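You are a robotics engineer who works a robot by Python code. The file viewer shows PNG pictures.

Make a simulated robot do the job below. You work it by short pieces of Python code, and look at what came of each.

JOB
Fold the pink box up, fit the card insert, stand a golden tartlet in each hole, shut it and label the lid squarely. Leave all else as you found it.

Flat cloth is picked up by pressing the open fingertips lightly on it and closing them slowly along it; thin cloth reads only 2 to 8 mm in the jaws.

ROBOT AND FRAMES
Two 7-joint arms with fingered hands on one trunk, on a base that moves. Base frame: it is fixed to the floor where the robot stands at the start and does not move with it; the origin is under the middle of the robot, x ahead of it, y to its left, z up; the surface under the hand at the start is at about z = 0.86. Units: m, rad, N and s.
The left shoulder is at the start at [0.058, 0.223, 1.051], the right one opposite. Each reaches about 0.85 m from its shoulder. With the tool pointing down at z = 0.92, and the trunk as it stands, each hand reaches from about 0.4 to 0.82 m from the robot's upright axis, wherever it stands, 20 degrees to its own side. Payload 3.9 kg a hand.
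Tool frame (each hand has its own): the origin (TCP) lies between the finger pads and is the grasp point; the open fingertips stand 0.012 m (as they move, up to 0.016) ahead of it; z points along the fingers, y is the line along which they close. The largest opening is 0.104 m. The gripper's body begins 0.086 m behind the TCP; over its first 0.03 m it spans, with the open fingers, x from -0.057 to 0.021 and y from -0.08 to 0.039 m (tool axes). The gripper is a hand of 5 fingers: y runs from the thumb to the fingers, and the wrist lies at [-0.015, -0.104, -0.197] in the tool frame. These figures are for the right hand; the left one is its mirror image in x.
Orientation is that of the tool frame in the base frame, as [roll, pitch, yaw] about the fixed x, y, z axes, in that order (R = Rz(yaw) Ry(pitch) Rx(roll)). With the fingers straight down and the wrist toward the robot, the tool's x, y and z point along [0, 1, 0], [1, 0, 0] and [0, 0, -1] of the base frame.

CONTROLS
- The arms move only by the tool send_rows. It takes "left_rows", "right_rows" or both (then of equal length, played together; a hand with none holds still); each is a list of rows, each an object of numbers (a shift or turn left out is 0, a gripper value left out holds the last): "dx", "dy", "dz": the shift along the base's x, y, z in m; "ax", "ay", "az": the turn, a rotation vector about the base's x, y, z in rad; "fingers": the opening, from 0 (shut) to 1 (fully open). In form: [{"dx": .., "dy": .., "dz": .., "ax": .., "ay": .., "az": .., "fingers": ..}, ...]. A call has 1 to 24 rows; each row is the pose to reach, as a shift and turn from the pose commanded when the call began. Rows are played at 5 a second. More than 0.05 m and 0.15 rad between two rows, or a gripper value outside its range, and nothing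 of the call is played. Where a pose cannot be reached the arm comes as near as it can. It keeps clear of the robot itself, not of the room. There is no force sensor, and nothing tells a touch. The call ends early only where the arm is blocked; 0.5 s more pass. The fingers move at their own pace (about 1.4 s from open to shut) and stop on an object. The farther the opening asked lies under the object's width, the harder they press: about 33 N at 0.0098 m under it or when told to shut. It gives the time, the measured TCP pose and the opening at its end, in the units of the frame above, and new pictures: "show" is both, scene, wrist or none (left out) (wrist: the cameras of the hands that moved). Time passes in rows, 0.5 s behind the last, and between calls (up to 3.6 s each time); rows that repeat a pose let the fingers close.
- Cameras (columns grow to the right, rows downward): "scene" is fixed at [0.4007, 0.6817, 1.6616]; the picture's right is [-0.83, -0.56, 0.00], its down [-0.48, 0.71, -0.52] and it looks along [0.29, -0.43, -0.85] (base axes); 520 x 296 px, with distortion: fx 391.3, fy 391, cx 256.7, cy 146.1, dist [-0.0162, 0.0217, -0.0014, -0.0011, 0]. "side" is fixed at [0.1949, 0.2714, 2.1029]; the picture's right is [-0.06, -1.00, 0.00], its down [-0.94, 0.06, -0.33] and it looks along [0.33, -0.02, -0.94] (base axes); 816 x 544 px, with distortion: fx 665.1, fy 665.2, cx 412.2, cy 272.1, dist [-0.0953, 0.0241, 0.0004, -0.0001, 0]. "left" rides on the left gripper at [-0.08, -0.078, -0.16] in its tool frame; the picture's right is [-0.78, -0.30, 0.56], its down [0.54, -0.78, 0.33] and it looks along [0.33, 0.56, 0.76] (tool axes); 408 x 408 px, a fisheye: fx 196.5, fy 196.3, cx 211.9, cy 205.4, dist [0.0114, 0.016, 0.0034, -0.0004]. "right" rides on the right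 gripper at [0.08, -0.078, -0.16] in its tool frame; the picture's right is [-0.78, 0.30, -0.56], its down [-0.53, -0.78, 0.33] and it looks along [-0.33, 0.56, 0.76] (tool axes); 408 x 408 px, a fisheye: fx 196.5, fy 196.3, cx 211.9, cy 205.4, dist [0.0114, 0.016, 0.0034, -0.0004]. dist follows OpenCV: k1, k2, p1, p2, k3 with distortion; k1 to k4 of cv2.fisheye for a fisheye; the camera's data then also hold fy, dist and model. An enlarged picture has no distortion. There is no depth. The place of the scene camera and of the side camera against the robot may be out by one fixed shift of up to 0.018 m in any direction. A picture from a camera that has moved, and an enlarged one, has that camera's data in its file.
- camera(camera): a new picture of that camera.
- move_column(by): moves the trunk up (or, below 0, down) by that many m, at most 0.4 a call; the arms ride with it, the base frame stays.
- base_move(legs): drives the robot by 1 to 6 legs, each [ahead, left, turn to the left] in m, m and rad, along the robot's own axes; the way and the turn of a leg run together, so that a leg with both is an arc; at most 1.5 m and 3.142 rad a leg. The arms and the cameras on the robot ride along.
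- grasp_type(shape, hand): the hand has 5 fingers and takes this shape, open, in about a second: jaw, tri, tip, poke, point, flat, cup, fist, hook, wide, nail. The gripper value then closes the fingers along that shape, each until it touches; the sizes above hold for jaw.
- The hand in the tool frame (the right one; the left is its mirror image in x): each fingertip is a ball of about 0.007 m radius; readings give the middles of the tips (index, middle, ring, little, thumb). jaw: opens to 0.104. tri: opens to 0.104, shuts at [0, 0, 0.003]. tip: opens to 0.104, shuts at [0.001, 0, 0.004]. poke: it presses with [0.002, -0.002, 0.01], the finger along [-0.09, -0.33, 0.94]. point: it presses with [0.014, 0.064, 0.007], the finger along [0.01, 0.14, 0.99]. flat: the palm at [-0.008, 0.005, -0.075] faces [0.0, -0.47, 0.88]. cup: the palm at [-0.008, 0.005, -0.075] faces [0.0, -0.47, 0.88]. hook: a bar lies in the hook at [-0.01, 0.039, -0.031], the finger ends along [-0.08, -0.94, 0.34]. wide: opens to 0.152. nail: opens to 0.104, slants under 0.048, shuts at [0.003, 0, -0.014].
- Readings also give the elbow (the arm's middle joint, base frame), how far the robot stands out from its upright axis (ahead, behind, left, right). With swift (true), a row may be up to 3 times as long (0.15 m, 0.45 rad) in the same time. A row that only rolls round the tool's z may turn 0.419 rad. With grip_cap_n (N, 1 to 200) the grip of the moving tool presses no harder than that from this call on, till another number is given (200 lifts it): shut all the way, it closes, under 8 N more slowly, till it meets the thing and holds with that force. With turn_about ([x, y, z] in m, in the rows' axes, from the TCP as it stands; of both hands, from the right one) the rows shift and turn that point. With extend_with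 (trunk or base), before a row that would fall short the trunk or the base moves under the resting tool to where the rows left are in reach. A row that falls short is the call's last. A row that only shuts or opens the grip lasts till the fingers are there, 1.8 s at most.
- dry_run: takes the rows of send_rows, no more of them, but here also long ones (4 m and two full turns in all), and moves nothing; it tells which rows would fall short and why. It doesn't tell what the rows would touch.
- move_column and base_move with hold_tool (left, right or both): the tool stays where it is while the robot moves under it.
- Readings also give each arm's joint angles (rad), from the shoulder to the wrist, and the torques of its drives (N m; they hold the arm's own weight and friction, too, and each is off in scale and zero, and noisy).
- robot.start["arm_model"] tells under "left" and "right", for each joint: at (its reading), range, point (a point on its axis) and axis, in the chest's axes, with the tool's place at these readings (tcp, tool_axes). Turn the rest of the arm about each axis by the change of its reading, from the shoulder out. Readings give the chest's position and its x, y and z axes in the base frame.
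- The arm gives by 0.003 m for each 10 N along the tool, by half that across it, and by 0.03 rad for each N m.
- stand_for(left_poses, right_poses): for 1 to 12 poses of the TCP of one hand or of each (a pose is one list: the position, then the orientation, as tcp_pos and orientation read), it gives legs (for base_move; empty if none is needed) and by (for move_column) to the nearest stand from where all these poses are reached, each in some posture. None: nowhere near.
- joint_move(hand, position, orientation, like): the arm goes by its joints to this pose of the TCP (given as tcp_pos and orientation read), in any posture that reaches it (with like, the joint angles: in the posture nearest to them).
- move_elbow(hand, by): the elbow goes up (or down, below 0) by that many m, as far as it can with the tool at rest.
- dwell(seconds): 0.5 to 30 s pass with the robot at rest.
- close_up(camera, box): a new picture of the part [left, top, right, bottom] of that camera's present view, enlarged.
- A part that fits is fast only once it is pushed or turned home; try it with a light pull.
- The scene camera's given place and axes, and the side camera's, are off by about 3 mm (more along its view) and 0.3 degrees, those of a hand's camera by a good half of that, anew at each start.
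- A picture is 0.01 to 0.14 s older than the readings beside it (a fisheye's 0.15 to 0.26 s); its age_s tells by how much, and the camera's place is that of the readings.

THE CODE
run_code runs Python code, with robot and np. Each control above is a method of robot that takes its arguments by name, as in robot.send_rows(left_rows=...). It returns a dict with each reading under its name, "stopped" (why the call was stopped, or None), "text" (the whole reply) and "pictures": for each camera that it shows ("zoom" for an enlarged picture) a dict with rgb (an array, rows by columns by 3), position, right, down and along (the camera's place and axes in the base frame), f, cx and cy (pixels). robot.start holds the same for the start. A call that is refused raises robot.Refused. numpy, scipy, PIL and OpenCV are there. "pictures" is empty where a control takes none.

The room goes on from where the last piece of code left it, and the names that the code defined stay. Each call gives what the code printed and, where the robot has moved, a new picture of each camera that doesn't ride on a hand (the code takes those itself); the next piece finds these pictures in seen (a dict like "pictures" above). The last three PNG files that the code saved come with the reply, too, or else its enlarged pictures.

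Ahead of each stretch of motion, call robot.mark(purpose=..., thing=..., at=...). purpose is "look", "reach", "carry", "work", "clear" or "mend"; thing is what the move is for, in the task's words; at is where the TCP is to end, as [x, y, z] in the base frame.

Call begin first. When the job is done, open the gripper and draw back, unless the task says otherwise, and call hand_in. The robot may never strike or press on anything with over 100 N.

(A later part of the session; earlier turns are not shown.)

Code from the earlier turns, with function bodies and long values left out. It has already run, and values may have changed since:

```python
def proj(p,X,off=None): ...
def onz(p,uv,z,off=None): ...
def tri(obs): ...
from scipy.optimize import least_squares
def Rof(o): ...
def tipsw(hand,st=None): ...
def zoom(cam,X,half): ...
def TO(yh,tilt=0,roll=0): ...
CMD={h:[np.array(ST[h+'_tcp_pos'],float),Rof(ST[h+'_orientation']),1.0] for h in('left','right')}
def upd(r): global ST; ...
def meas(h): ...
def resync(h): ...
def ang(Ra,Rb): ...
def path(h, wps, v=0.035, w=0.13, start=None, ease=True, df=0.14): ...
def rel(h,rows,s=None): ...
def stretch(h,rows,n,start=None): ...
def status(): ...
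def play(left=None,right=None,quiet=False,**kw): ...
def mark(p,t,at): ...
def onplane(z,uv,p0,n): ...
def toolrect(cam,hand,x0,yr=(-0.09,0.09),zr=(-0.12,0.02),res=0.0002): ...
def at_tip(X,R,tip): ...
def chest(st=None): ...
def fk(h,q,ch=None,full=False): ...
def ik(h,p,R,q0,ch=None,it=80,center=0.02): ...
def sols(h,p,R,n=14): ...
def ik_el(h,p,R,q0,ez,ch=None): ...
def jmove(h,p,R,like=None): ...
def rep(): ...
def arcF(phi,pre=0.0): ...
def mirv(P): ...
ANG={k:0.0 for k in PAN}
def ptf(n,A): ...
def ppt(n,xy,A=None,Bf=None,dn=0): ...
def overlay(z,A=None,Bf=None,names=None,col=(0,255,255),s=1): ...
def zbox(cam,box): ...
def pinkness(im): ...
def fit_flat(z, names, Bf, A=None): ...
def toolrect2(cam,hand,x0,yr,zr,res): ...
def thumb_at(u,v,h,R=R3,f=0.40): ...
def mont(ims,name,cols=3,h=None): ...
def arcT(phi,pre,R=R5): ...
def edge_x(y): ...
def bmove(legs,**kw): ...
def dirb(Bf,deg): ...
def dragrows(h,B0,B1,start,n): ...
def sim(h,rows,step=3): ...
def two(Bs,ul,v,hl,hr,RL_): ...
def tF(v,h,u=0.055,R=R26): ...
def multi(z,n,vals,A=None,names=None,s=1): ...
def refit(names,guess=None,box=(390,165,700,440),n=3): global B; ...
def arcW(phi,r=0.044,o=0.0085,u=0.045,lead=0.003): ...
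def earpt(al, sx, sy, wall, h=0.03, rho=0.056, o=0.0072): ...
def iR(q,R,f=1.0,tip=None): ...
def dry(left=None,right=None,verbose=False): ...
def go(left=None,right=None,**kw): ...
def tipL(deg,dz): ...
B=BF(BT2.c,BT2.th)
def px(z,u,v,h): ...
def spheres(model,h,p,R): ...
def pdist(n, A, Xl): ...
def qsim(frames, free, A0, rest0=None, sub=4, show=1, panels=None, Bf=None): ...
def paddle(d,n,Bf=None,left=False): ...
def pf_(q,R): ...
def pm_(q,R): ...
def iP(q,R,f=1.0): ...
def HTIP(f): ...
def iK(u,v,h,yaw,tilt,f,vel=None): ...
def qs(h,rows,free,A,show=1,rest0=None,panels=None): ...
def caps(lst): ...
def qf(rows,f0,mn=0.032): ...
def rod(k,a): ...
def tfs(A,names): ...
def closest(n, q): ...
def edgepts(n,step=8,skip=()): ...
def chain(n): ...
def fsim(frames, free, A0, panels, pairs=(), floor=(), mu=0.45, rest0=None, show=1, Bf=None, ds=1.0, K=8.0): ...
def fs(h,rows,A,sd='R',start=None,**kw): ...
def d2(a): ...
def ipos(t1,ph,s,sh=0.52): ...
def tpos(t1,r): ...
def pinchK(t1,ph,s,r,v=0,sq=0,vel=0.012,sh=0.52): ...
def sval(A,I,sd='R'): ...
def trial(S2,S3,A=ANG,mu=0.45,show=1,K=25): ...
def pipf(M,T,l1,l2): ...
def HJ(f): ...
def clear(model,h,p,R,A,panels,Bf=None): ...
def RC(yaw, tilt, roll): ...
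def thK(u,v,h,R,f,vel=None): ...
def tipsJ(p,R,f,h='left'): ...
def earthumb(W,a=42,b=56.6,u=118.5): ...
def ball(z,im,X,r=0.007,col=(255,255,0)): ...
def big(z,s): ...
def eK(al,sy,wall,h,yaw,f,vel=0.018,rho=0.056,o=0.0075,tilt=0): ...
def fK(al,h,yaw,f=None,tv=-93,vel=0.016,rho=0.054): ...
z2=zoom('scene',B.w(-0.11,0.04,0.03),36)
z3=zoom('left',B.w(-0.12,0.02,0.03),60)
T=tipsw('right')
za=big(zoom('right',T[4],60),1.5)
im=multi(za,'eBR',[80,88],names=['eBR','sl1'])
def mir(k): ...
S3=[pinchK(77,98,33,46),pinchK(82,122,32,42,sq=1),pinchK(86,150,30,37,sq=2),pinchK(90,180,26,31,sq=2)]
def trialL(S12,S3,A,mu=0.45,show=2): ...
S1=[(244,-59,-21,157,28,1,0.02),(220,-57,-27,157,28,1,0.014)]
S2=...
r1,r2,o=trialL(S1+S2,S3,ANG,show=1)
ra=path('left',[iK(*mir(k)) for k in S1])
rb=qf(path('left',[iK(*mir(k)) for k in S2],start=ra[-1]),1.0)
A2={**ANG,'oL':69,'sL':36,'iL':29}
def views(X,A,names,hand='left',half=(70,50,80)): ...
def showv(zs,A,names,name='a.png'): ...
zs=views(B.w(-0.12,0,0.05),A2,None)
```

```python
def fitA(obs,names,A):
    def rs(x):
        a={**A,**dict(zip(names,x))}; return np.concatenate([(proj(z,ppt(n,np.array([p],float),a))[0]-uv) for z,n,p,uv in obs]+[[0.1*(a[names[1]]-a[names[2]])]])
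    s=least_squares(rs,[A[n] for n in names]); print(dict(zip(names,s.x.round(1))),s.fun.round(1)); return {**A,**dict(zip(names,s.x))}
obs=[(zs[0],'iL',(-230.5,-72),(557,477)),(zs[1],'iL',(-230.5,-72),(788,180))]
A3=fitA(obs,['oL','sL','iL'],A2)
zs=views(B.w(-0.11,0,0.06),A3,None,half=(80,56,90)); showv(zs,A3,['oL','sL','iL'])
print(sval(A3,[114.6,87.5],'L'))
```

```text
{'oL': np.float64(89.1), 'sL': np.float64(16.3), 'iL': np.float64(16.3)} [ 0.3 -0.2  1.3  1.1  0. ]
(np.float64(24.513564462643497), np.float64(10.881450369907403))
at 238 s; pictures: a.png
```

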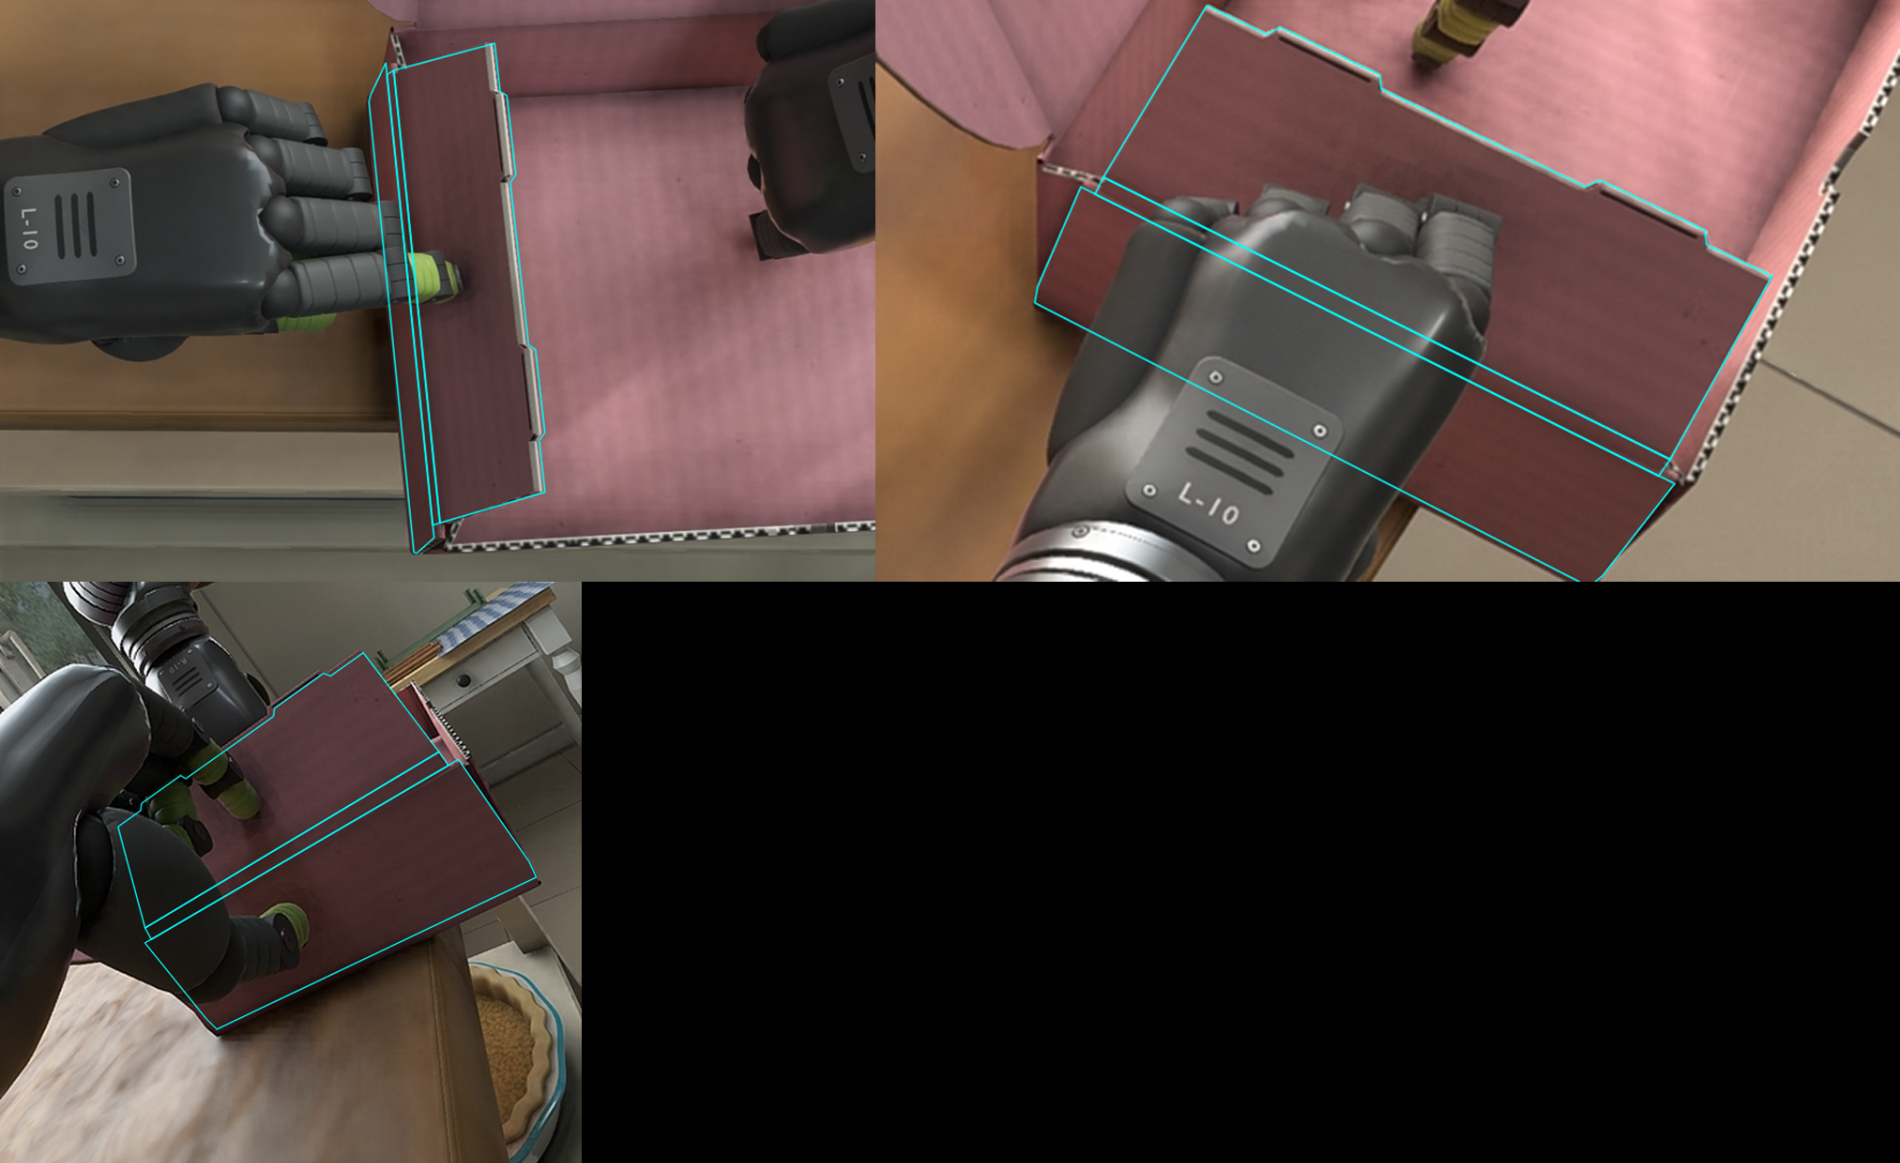

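```python
def pK(t1,ph,s,r,oi=9.0,ot=8.5,sq=0,vel=0.011,tl=None,sh=0.5):
    I=np.array([119,1.15])+54*d2(t1)+6*d2(t1+sh*ph)+s*d2(t1+ph)+oi*d2(t1+ph-90); Tm=np.array([119,1.15])+r*d2(t1)+ot*d2(t1-90)
    e=I-Tm; d=np.linalg.norm(e); t=np.degrees(np.arctan2(e[1],-e[0])); I=I-e/d*sq/2
    return (I[0],0,I[1],180,t if tl is None else tl,(d-sq-14.5)/103.2,vel)
Sa=[(*pK(89,52,26,44)[:4],47,0.33,0.011),(*pK(88,76,28,44)[:4],42,0.30,0.011),pK(87,98,29,42),pK(87,114,29,41,sq=1)]
print(np.round(Sa,2))
ra=qf(path('left',[iK(*mir(k)) for k in Sa]),CMD['left'][2]); print(len(ra),[round(r[2],2) for r in ra])
for r in ra: print(np.round(B.l(r[0]+r[1]@np.array([0,0.007+0.0517*r[2],0.003]))*1000),np.round(B.l(r[0]+r[1]@np.array([0,-0.0075-0.0515*r[2],0.0025]))*1000))
mark('work','pink box (roll the left inner wall over)',ra[-1][0]); go(ra); rep()
A2={**A3,'oL':87,'sL':57,'iL':57,'Bk':85,'eBL':100}
zs=list(views(B.w(-0.1,0,0.05),A2,None,half=(75,56,90)))+[big(zoom('right',B.w(-0.1,0,0.03),80),1.5)]; showv(zs,A2,['oL','sL','iL'])
```

```text
[[102.86   0.    83.94 180.    47.     0.33   0.01]
 [ 92.92   0.    76.34 180.    42.     0.3    0.01]
 [ 87.84   0.    65.68 180.    28.83   0.32   0.01]
 [ 87.15   0.    56.45 180.    19.2    0.29   0.01]]
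7 [0.37, 0.33, 0.33, 0.33, 0.33, 0.33, 0.29]
[-111.   -1.   85.] [-147.   -1.   46.]
[-103.    0.   84.] [-136.    0.   49.]
[-92.   0.  78.] [-128.    0.   46.]
[-89.  -0.  72.] [-129.   -0.   44.]
[-88.   0.  66.] [-130.    0.   43.]
[-86.  -0.  60.] [-131.   -0.   42.]
[-87.   0.  56.] [-129.   -0.   42.]
left tcp [0.388  0.0694 0.9166] err mm [ 1.1 -0.2  4.6] rot [-0.5  0.1 -0.1] w 0.0295 elbow [0.1835, 0.4367, 1.0196] q [1.595, 0.768, -1.307, 1.609, 2.201, -1.038, -0.904]
right tcp [ 0.4161 -0.0982  0.8944] err mm [-2.3  8.2 10.4] rot [ 1.9 -0.3 -0.3] w 0.0918 elbow [0.2395, -0.3469, 1.0881] q [1.857, 0.449, -1.539, 1.396, 1.806, -1.503, -0.764]
t 239.7 chest [-0.1005, 0.0016, 1.0554]
left tips(box mm) [[-89.2, 0.5, 60.5], [-129.7, 8.5, 103.6], [-134.6, 26.6, 109.9], [-137.7, 37.1, 114.8], [-126.3, 0.6, 47.9]] 
  tool [[-0.6, 19.7, 2.9], [7.3, -3.9, -51.3], [25.4, -6.4, -58.9], [35.9, -7.7, -64.6], [-0.5, -19.5, 2.3]] tq [10.9, 1.37, 3.68, 0.67, -0.09, -0.11, -0.15]
right tips(box mm) [[16.7, 22.4, 9.7], [42.5, 35.9, 79.1], [38.5, 51.4, 87.7], [36.2, 62.7, 94.2], [113.5, 37.6, 57.7]] 
  tool [[0.8, 49.1, 4.8], [-9.3, -4.6, -46.9], [-25.3, -6.6, -55.2], [-36.9, -8.7, -61.3], [-0.1, -60.0, 1.6]] tq [9.19, 0.29, 0.72, 0.92, -0.98, -0.98, 0.02]
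at 241 s; pictures: scene, side, a.png
```

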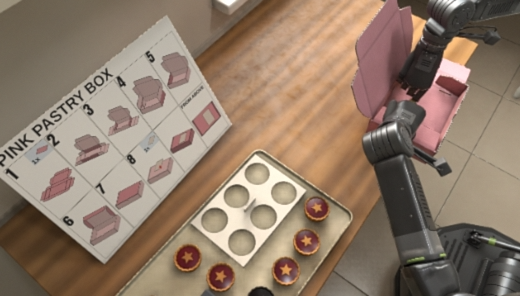

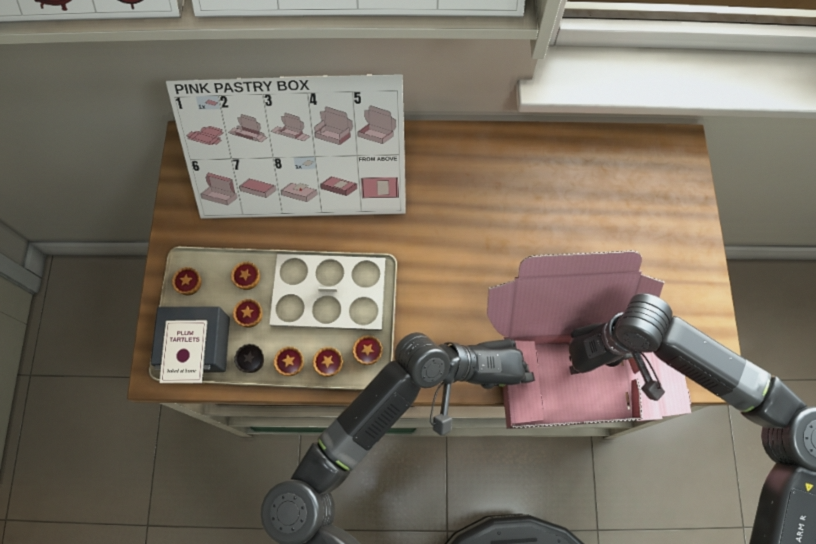

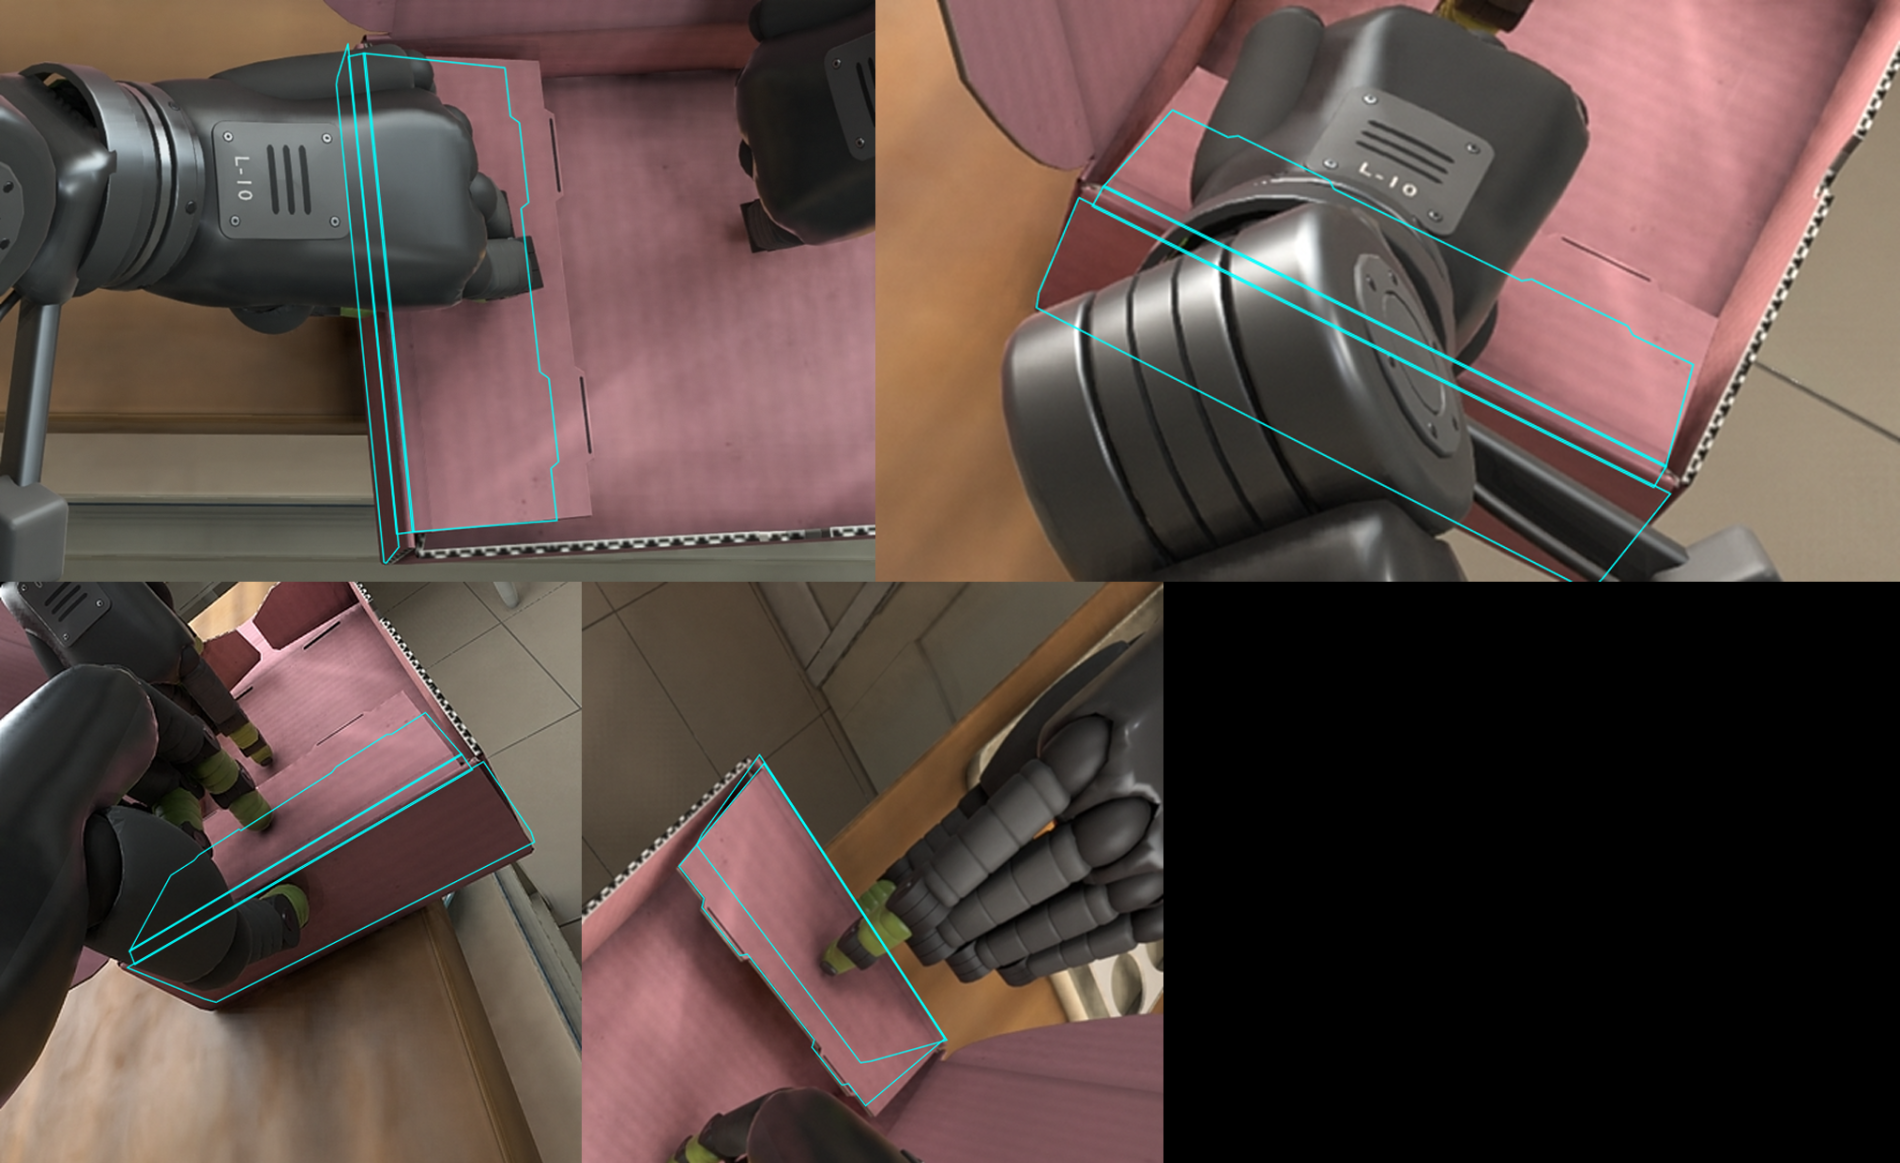

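```python
obs=[(zs[0],'iL',(-230.5,-72),(551,480)),(zs[1],'iL',(-230.5,-72),(684,257))]
A3=fitA(obs,['oL','sL','iL'],A2); print(sval(A3,[89.2,60.5],'L'))
Sa=[pK(89,122,28,42,oi=8.5,sq=0),pK(89,140,28,39,oi=8,sq=0),pK(89,156,28,36,oi=8,sq=0)]
print(np.round(Sa,2))
def dn(k,dh=-2): k=list(k); k[2]+=dh; return tuple(k)
ra=qf(path('left',[iK(*mir(dn(k))) for k in Sa]),CMD['left'][2]); print(len(ra),[round(r[2],2) for r in ra])
for r in ra: print(np.round(B.l(r[0]+r[1]@np.array([0,0.007+0.0517*r[2],0.003]))*1000),np.round(B.l(r[0]+r[1]@np.array([0,-0.0075-0.0515*r[2],0.0025]))*1000))
mark('work','pink box (roll the left inner wall down)',ra[-1][0]); go(ra); rep()
A2={**A3,'oL':89,'sL':78,'iL':78,'Bk':86,'eBL':92}
zs=list(views(B.w(-0.1,0,0.04),A2,None,half=(75,56,90)))+[big(zoom('right',B.w(-0.1,0,0.03),60),1.5)]; showv(zs,A2,['oL','sL','iL'])
```

```text
{'oL': np.float64(94.1), 'sL': np.float64(48.1), 'iL': np.float64(48.1)} [ 0.5 -0.5  1.9  1.6 -0. ]
(np.float64(20.48742577843036), np.float64(5.6016852385608535))
[[ 86.37   0.    51.01 180.    10.83   0.27   0.01]
 [ 89.93   0.    41.41 180.     2.12   0.23   0.01]
 [ 95.01   0.    34.5  180.    -4.32   0.18   0.01]]
5 [0.29, 0.29, 0.24, 0.18, 0.18]
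[-86.  -0.  54.] [-129.   -0.   42.]
[-85.   0.  49.] [-129.    0.   41.]
[-89.   0.  42.] [-128.    0.   39.]
[-94.   0.  36.] [-127.   -0.   37.]
[-95.   0.  32.] [-128.    0.   35.]
left tcp [0.389  0.0701 0.9027] err mm [ 2.1 -1.7  6. ] rot [-0.2  0.2  0.1] w 0.0236 elbow [0.2166, 0.3956, 1.0719] q [1.817, 0.613, -1.497, 1.573, 1.972, -1.22, -0.648]
right tcp [ 0.4163 -0.1003  0.8944] err mm [-2.1  6.1 10.4] rot [ 1.9 -0.3 -0.3] w 0.0918 elbow [0.2431, -0.3494, 1.0845] q [1.861, 0.447, -1.538, 1.396, 1.808, -1.506, -0.764]
t 242.4 chest [-0.0997, 0.001, 1.0549]
left tips(box mm) [[-96.3, 0.9, 40.1], [-108.5, 11.6, 95.7], [-111.2, 27.6, 104.3], [-110.9, 39.6, 109.7], [-122.4, 1.2, 43.0]] 
  tool [[-1.2, 13.3, 1.7], [9.4, -2.8, -53.0], [25.3, -6.1, -61.4], [37.3, -6.2, -66.8], [-0.9, -13.0, 0.6]] tq [11.31, -0.3, 2.66, -0.44, -0.25, -0.07, -0.13]
right tips(box mm) [[20.7, 21.7, 11.0], [44.6, 36.1, 79.1], [40.6, 51.6, 87.7], [38.3, 62.9, 94.2], [115.6, 37.8, 57.7]] 
  tool [[2.0, 47.0, 4.4], [-9.3, -4.6, -46.9], [-25.3, -6.6, -55.2], [-36.9, -8.7, -61.3], [-0.1, -60.0, 1.6]] tq [8.98, 0.32, 1.06, 0.6, -1.05, -0.87, 0.05]
at 243 s; pictures: scene, side, a.png
```

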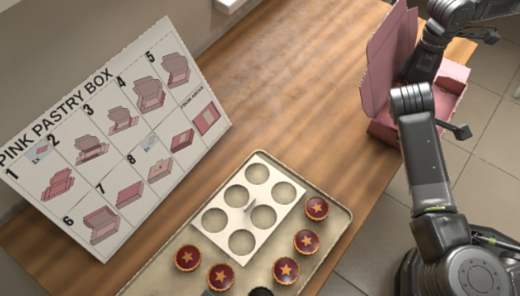

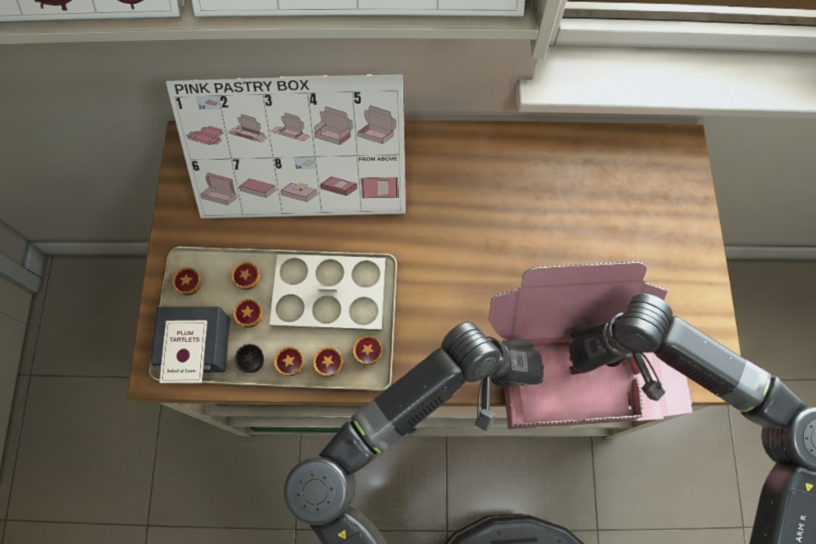

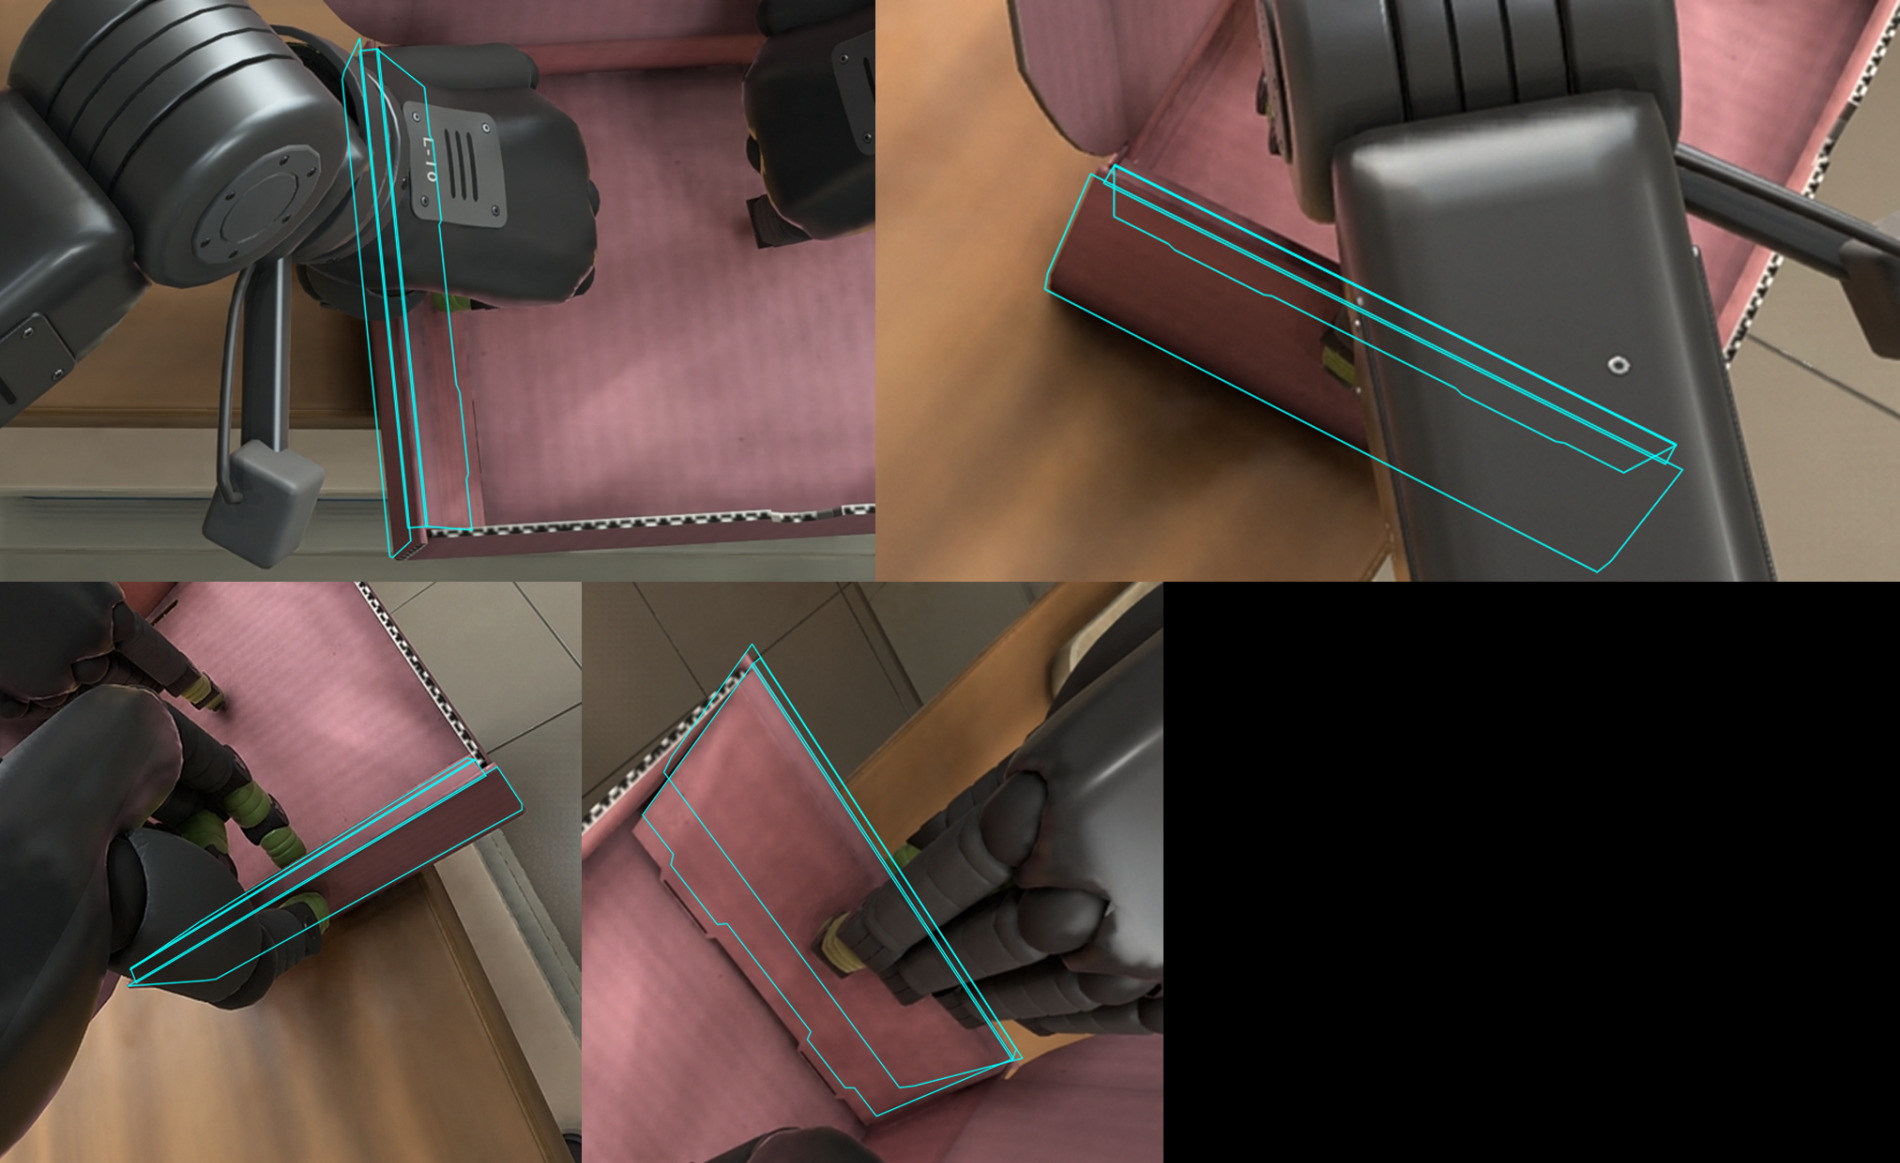

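```python
p0,R0,f0=CMD['left']; Rv=TO(dirb(B,0),-2)
def pp(u,h,f): return (B.w(u/1000,0,h/1000),Rv,f)
print(B.l(p0)*1000)
rows=[pp(-113,39,0.13),pp(-114.5,40,0.07),pp(-115,40,0.0),pp(-115,40,0.0),pp(-115,37,0.0),pp(-115,34,0.0),pp(-115,32,0.0)]
mark('work','pink box (click the left tabs into their slots)',rows[-1][0]); r=go(rows); rep(); 
A2={**A3,'oL':90,'sL':90,'iL':90,'Bk':90,'F':90,'eBL':90,'eFL':90}
zs=list(views(B.w(-0.1,0,0.04),A2,None,half=(60,56,90)))+[big(zoom('right',B.w(-0.11,0,0.02),50),1.5)]
mont([zs[0]['rgb'],zs[3]['rgb'],overlay(zs[0],A2,names=['iL','sL','sl3','sl4']),overlay(zs[3],A2,names=['iL','sl3','sl4'])],'a.png',cols=2,h=700)
```

```text
[-111.1126    0.       36.72  ]
left tcp [0.3886 0.0733 0.9019] err mm [ 1.7 -2.4  9.9] rot [-0.6 -0.2 -0.2] w 0.0164 elbow [0.2129, 0.4067, 1.0662] q [1.787, 0.646, -1.475, 1.588, 1.986, -1.192, -0.677]
right tcp [ 0.414  -0.1008  0.8953] err mm [-4.4  5.6 11.3] rot [ 1.8 -0.4 -0.3] w 0.0906 elbow [0.241, -0.3471, 1.0885] q [1.861, 0.449, -1.539, 1.396, 1.806, -1.506, -0.766]
t 245.8 chest [-0.1018, -0.0002, 1.0551]
left tips(box mm) [[-99.0, 0.3, 40.0], [-114.1, 9.7, 100.2], [-116.5, 26.9, 106.8], [-116.4, 37.9, 113.1], [-123.7, 0.3, 41.1]] 
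  tool [[-1.4, 13.7, 1.6], [8.2, -2.9, -58.2], [25.5, -5.5, -64.7], [36.5, -5.6, -70.9], [-1.4, -11.0, 1.1]] tq [8.72, 1.25, 0.65, -0.58, -0.79, -1.07, -0.21]
right tips(box mm) [[19.4, 21.3, 10.3], [45.0, 33.7, 80.0], [41.0, 49.2, 88.5], [38.6, 60.5, 95.1], [116.1, 35.5, 58.7]] 
  tool [[-0.1, 49.0, 5.2], [-9.3, -4.6, -46.9], [-25.3, -6.6, -55.2], [-36.9, -8.7, -61.3], [-0.1, -60.0, 1.6]] tq [9.26, -0.45, 1.01, 0.56, -0.88, -0.56, 0.03]
at 247 s; pictures: scene, side, a.png
```

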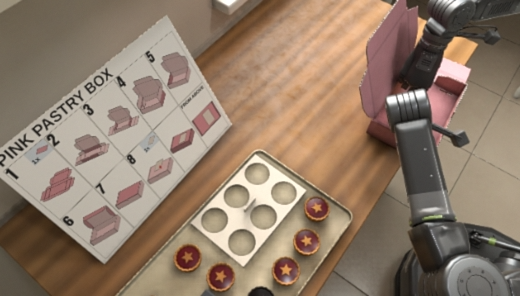

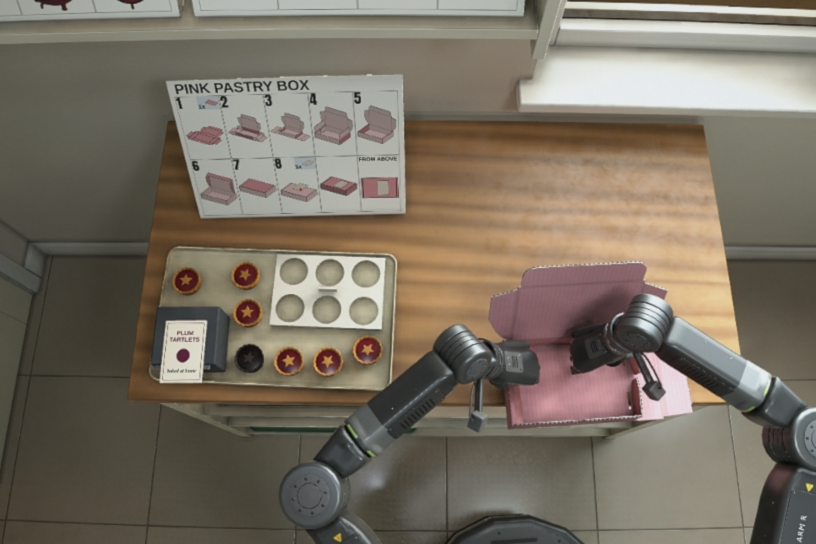

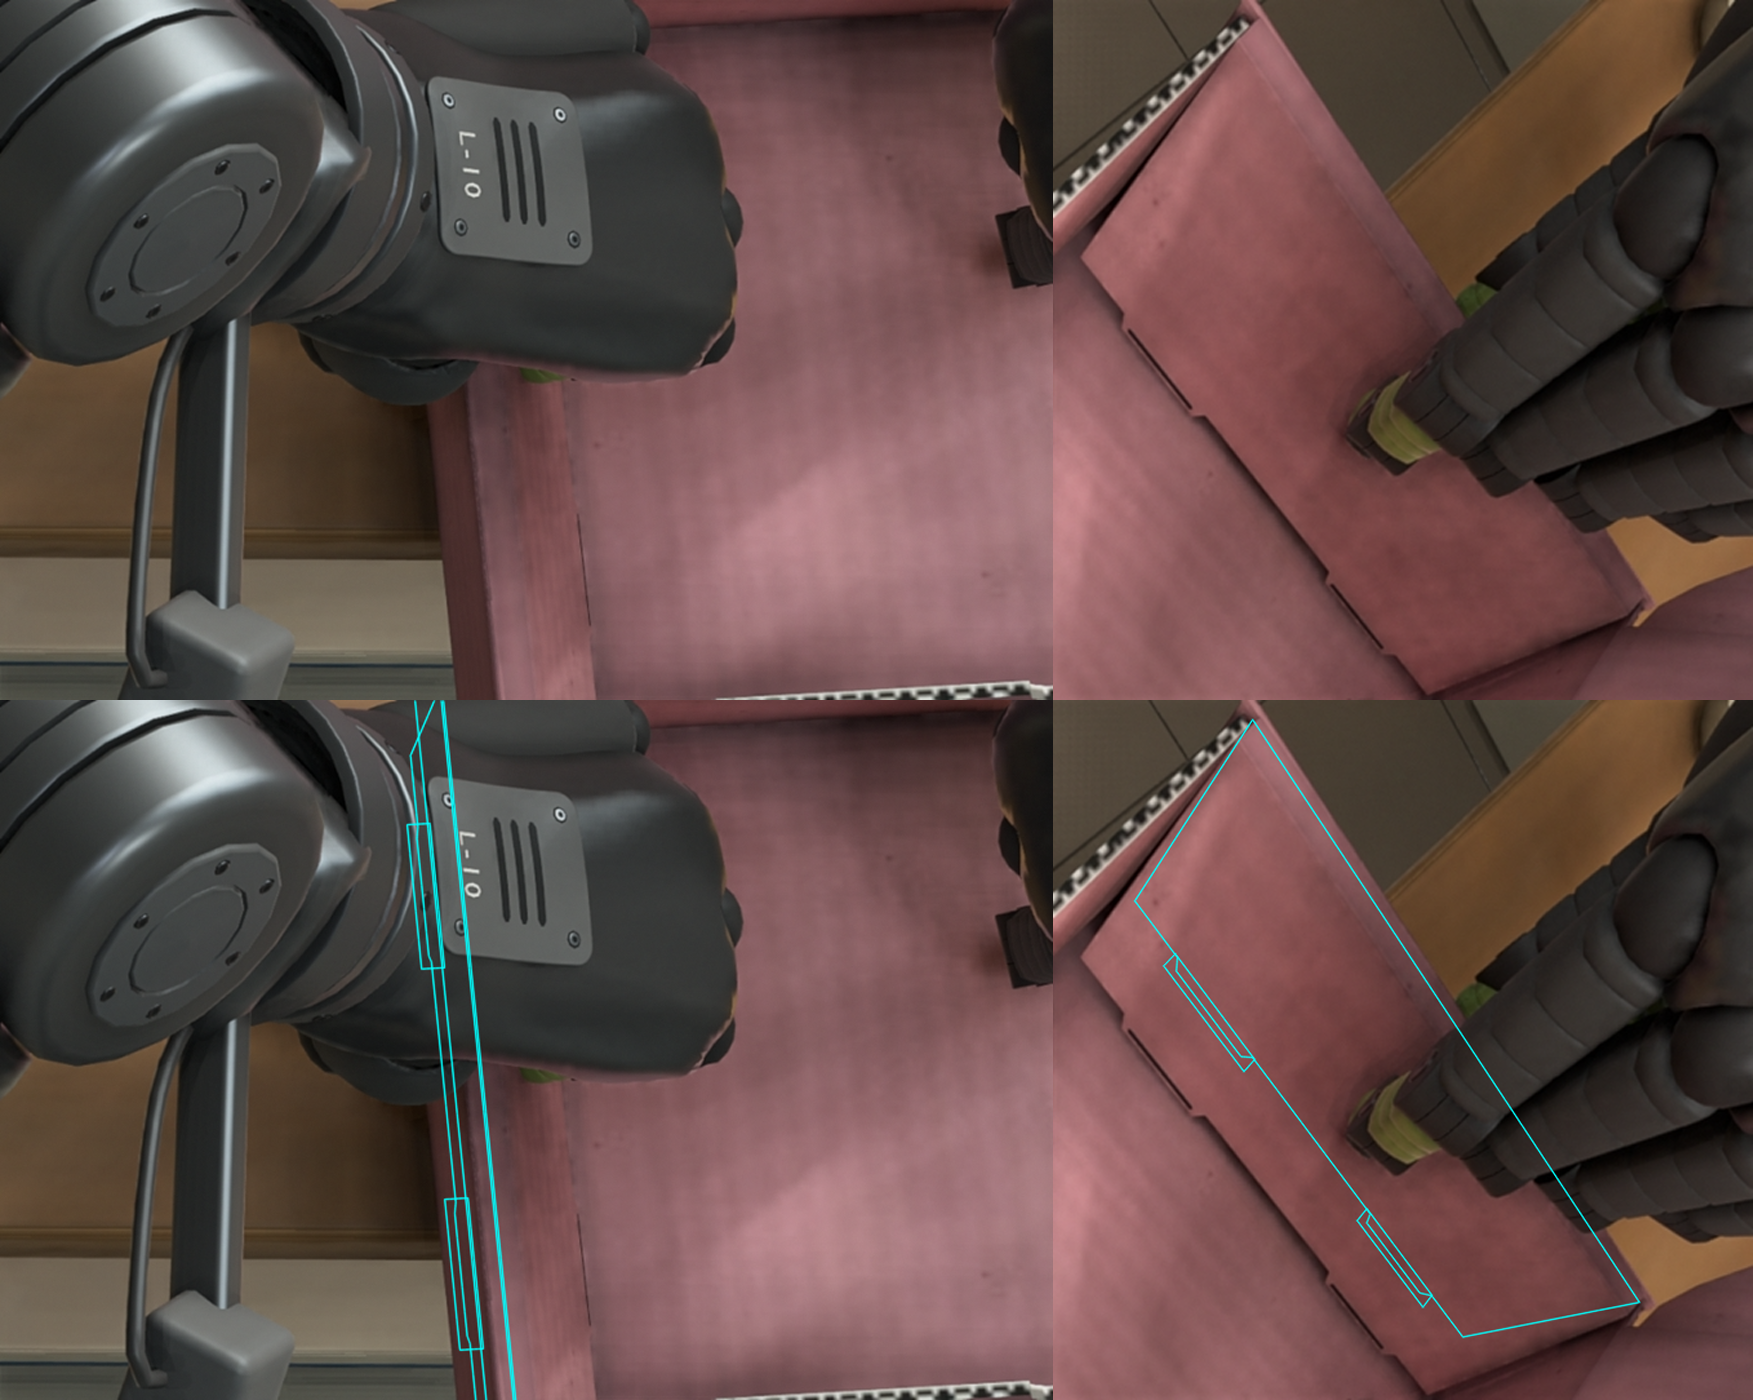

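```python
zr=zs[3]
for h in(2,4,6,8): print(h,B.l(onz(zr,(27,225.6),0.86+h/1000))*1000,B.l(onz(zr,(326,605),0.86+h/1000))*1000)
z1=zoom('side',B.w(-0.11,-0.065,0.03),22); z2=zoom('scene',B.w(-0.115,0.075,0.04),22); z3=zoom('left',B.w(-0.115,-0.07,0.04),34); z4=zoom('right',B.w(-0.105,-0.05,0.02),34)
z5=zoom('side',B.w(0.12,-0.02,0.03),60)
mont([z1,z2,z3,z4,overlay(z5,{**ANG,'F':93,'Bk':92},names=['iR','sl1','sl2','F'])],'a.png',cols=2,h=520)
```

```text
2 [[-93.1584 -70.9518   2.    ]] [[-93.2124  74.032    2.    ]]
4 [[-91.5245 -70.7646   4.    ]] [[-91.578  72.839   4.   ]]
6 [[-89.8906 -70.5773   6.    ]] [[-89.9436  71.6459   6.    ]]
8 [[-88.2568 -70.3901   8.    ]] [[-88.3092  70.4529   8.    ]]
at 250 s; pictures: a.png
```

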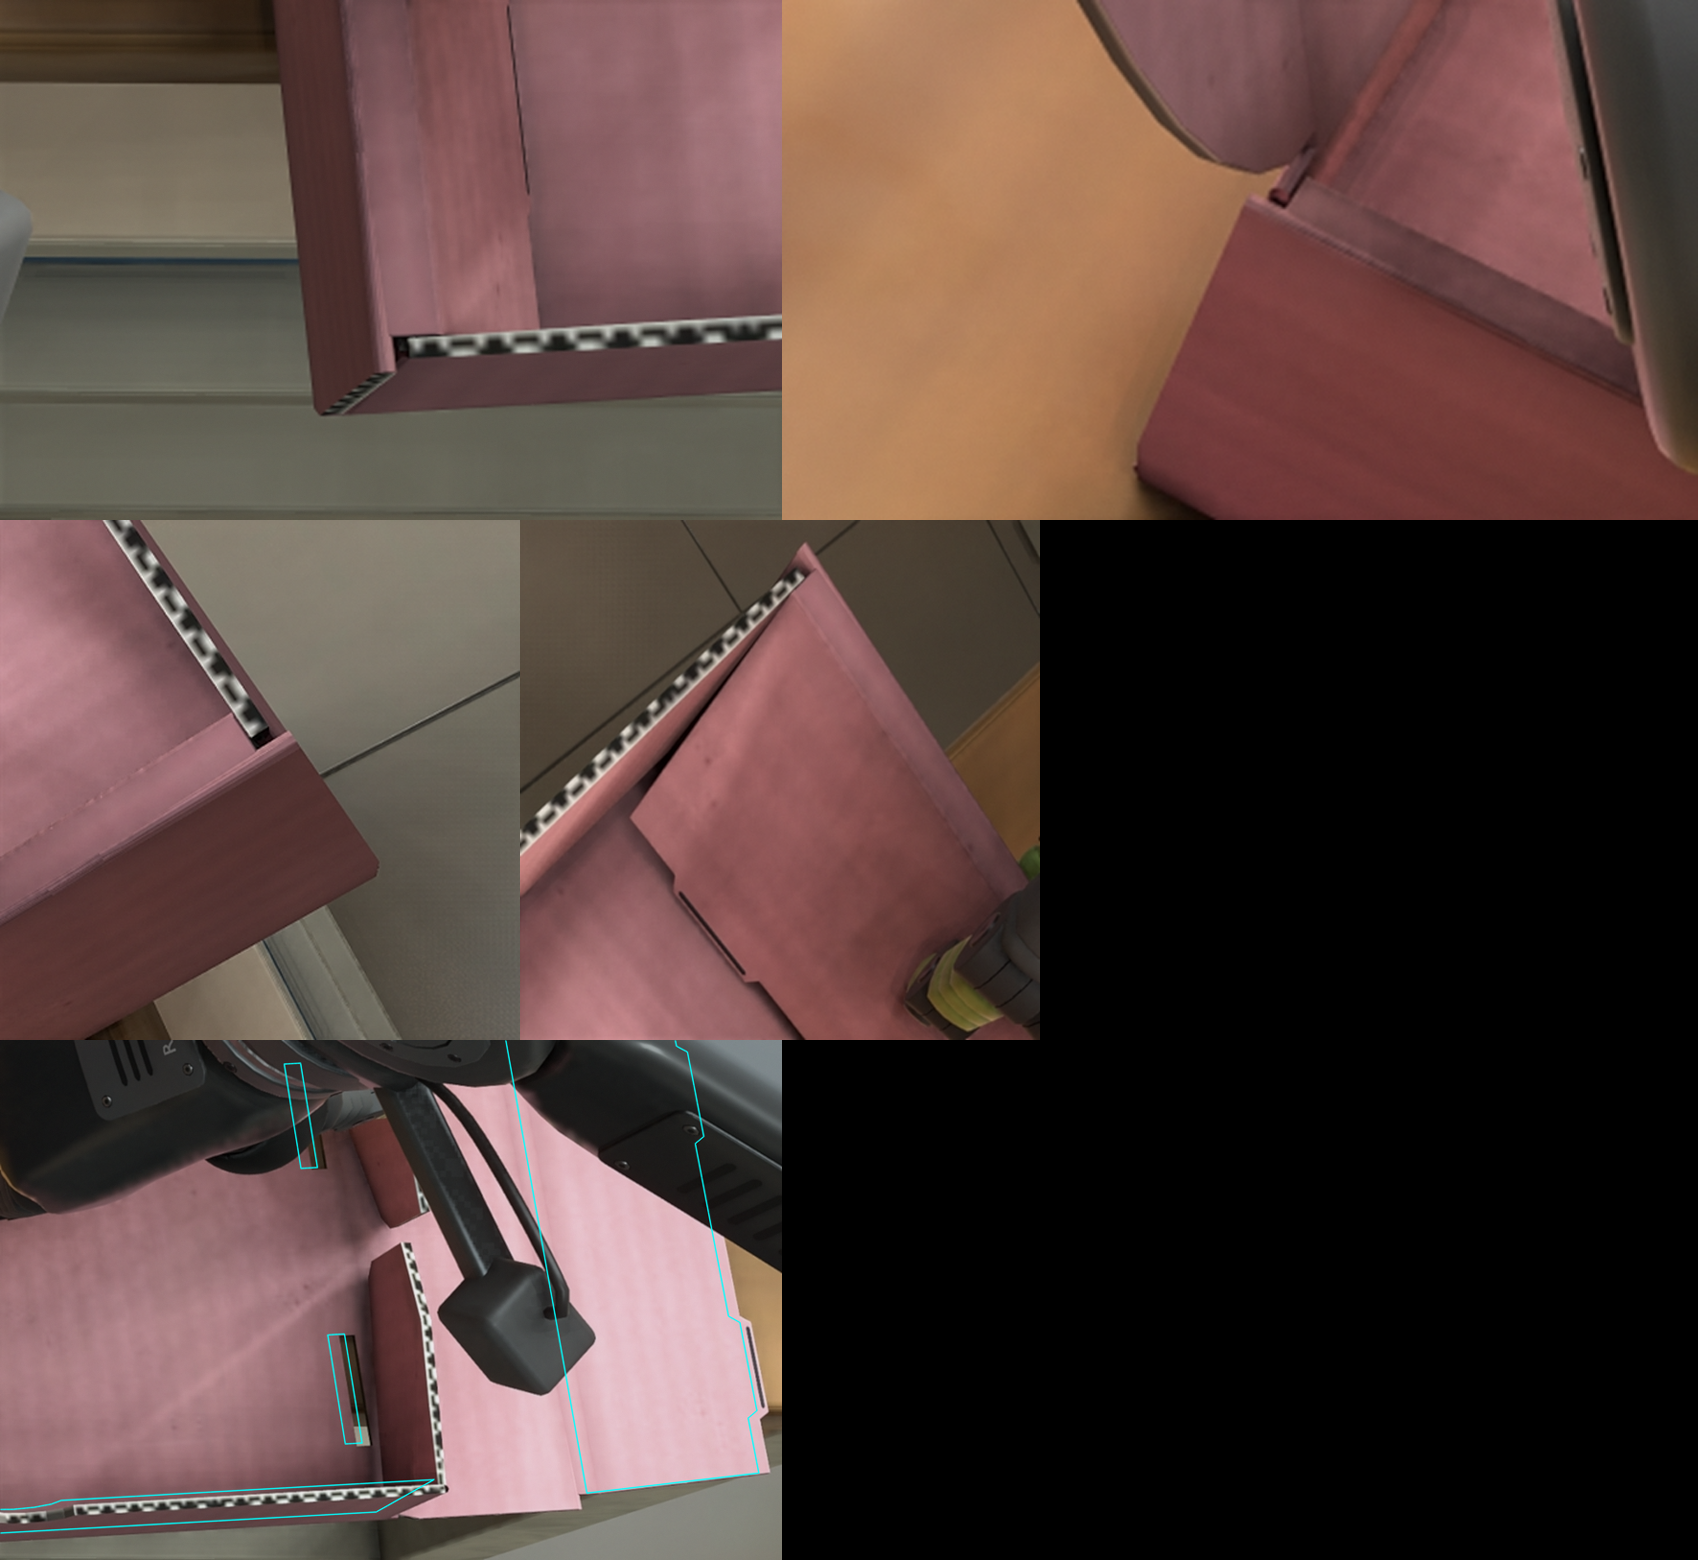

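```python
s1=520/542; s3=520/408
def T3(*o): 
    X=tri(list(o)); X=X[0] if isinstance(X,tuple) else X
    return np.round(B.l(X)*1000,1),[np.round(proj(z,X)[0]-uv,1) for z,uv in o]
print('inner crease',T3((z1,np.array((437,335))/s1),(z3,np.array((233,194))/s3),(z4,np.array((272,72))/s3)))
print('outer crease',T3((z1,np.array((390,336))/s1),(z3,np.array((275,230))/s3),(z4,np.array((295,50))/s3)))
for h in(2,4,6,8): print(h,'side foot',np.round(B.l(onz(z1,np.array((538,300))/s1,0.86+h/1000))*1000,1),'right foot',np.round(B.l(onz(z4,np.array((111,297))/s3,0.86+h/1000))*1000,1))
z6=zoom('right',B.w(-0.092,-0.04,0.004),16); z7=zoom('right',B.w(-0.092,0.04,0.004),16); z8=zoom('side',B.w(0.232,-0.042,0.002),14); z9=zoom('right',B.w(0.232,-0.042,0.002),20)
mont([z6,z7,z8,z9],'a.png',cols=2,h=520)
```

```text
inner crease (array([-110.2,  -74.8,   52.1]), [array([-12.7,  -7.4]), array([-1.6, -7.4]), array([-3.1,  0.1])])
outer crease (array([-116.8,  -75.3,   52.8]), [array([-18.8,  -1.7]), array([-11.5,  -6.9]), array([-5.3, -1.8])])
2 side foot [[-87.5 -66.9   2. ]] right foot [[-92.7 -71.1   2. ]]
4 side foot [[-87.9 -67.1   4. ]] right foot [[-91.1 -70.9   4. ]]
6 side foot [[-88.2 -67.3   6. ]] right foot [[-89.5 -70.7   6. ]]
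8 side foot [[-88.5 -67.5   8. ]] right foot [[-87.8 -70.5   8. ]]
at 253 s; pictures: a.png
```

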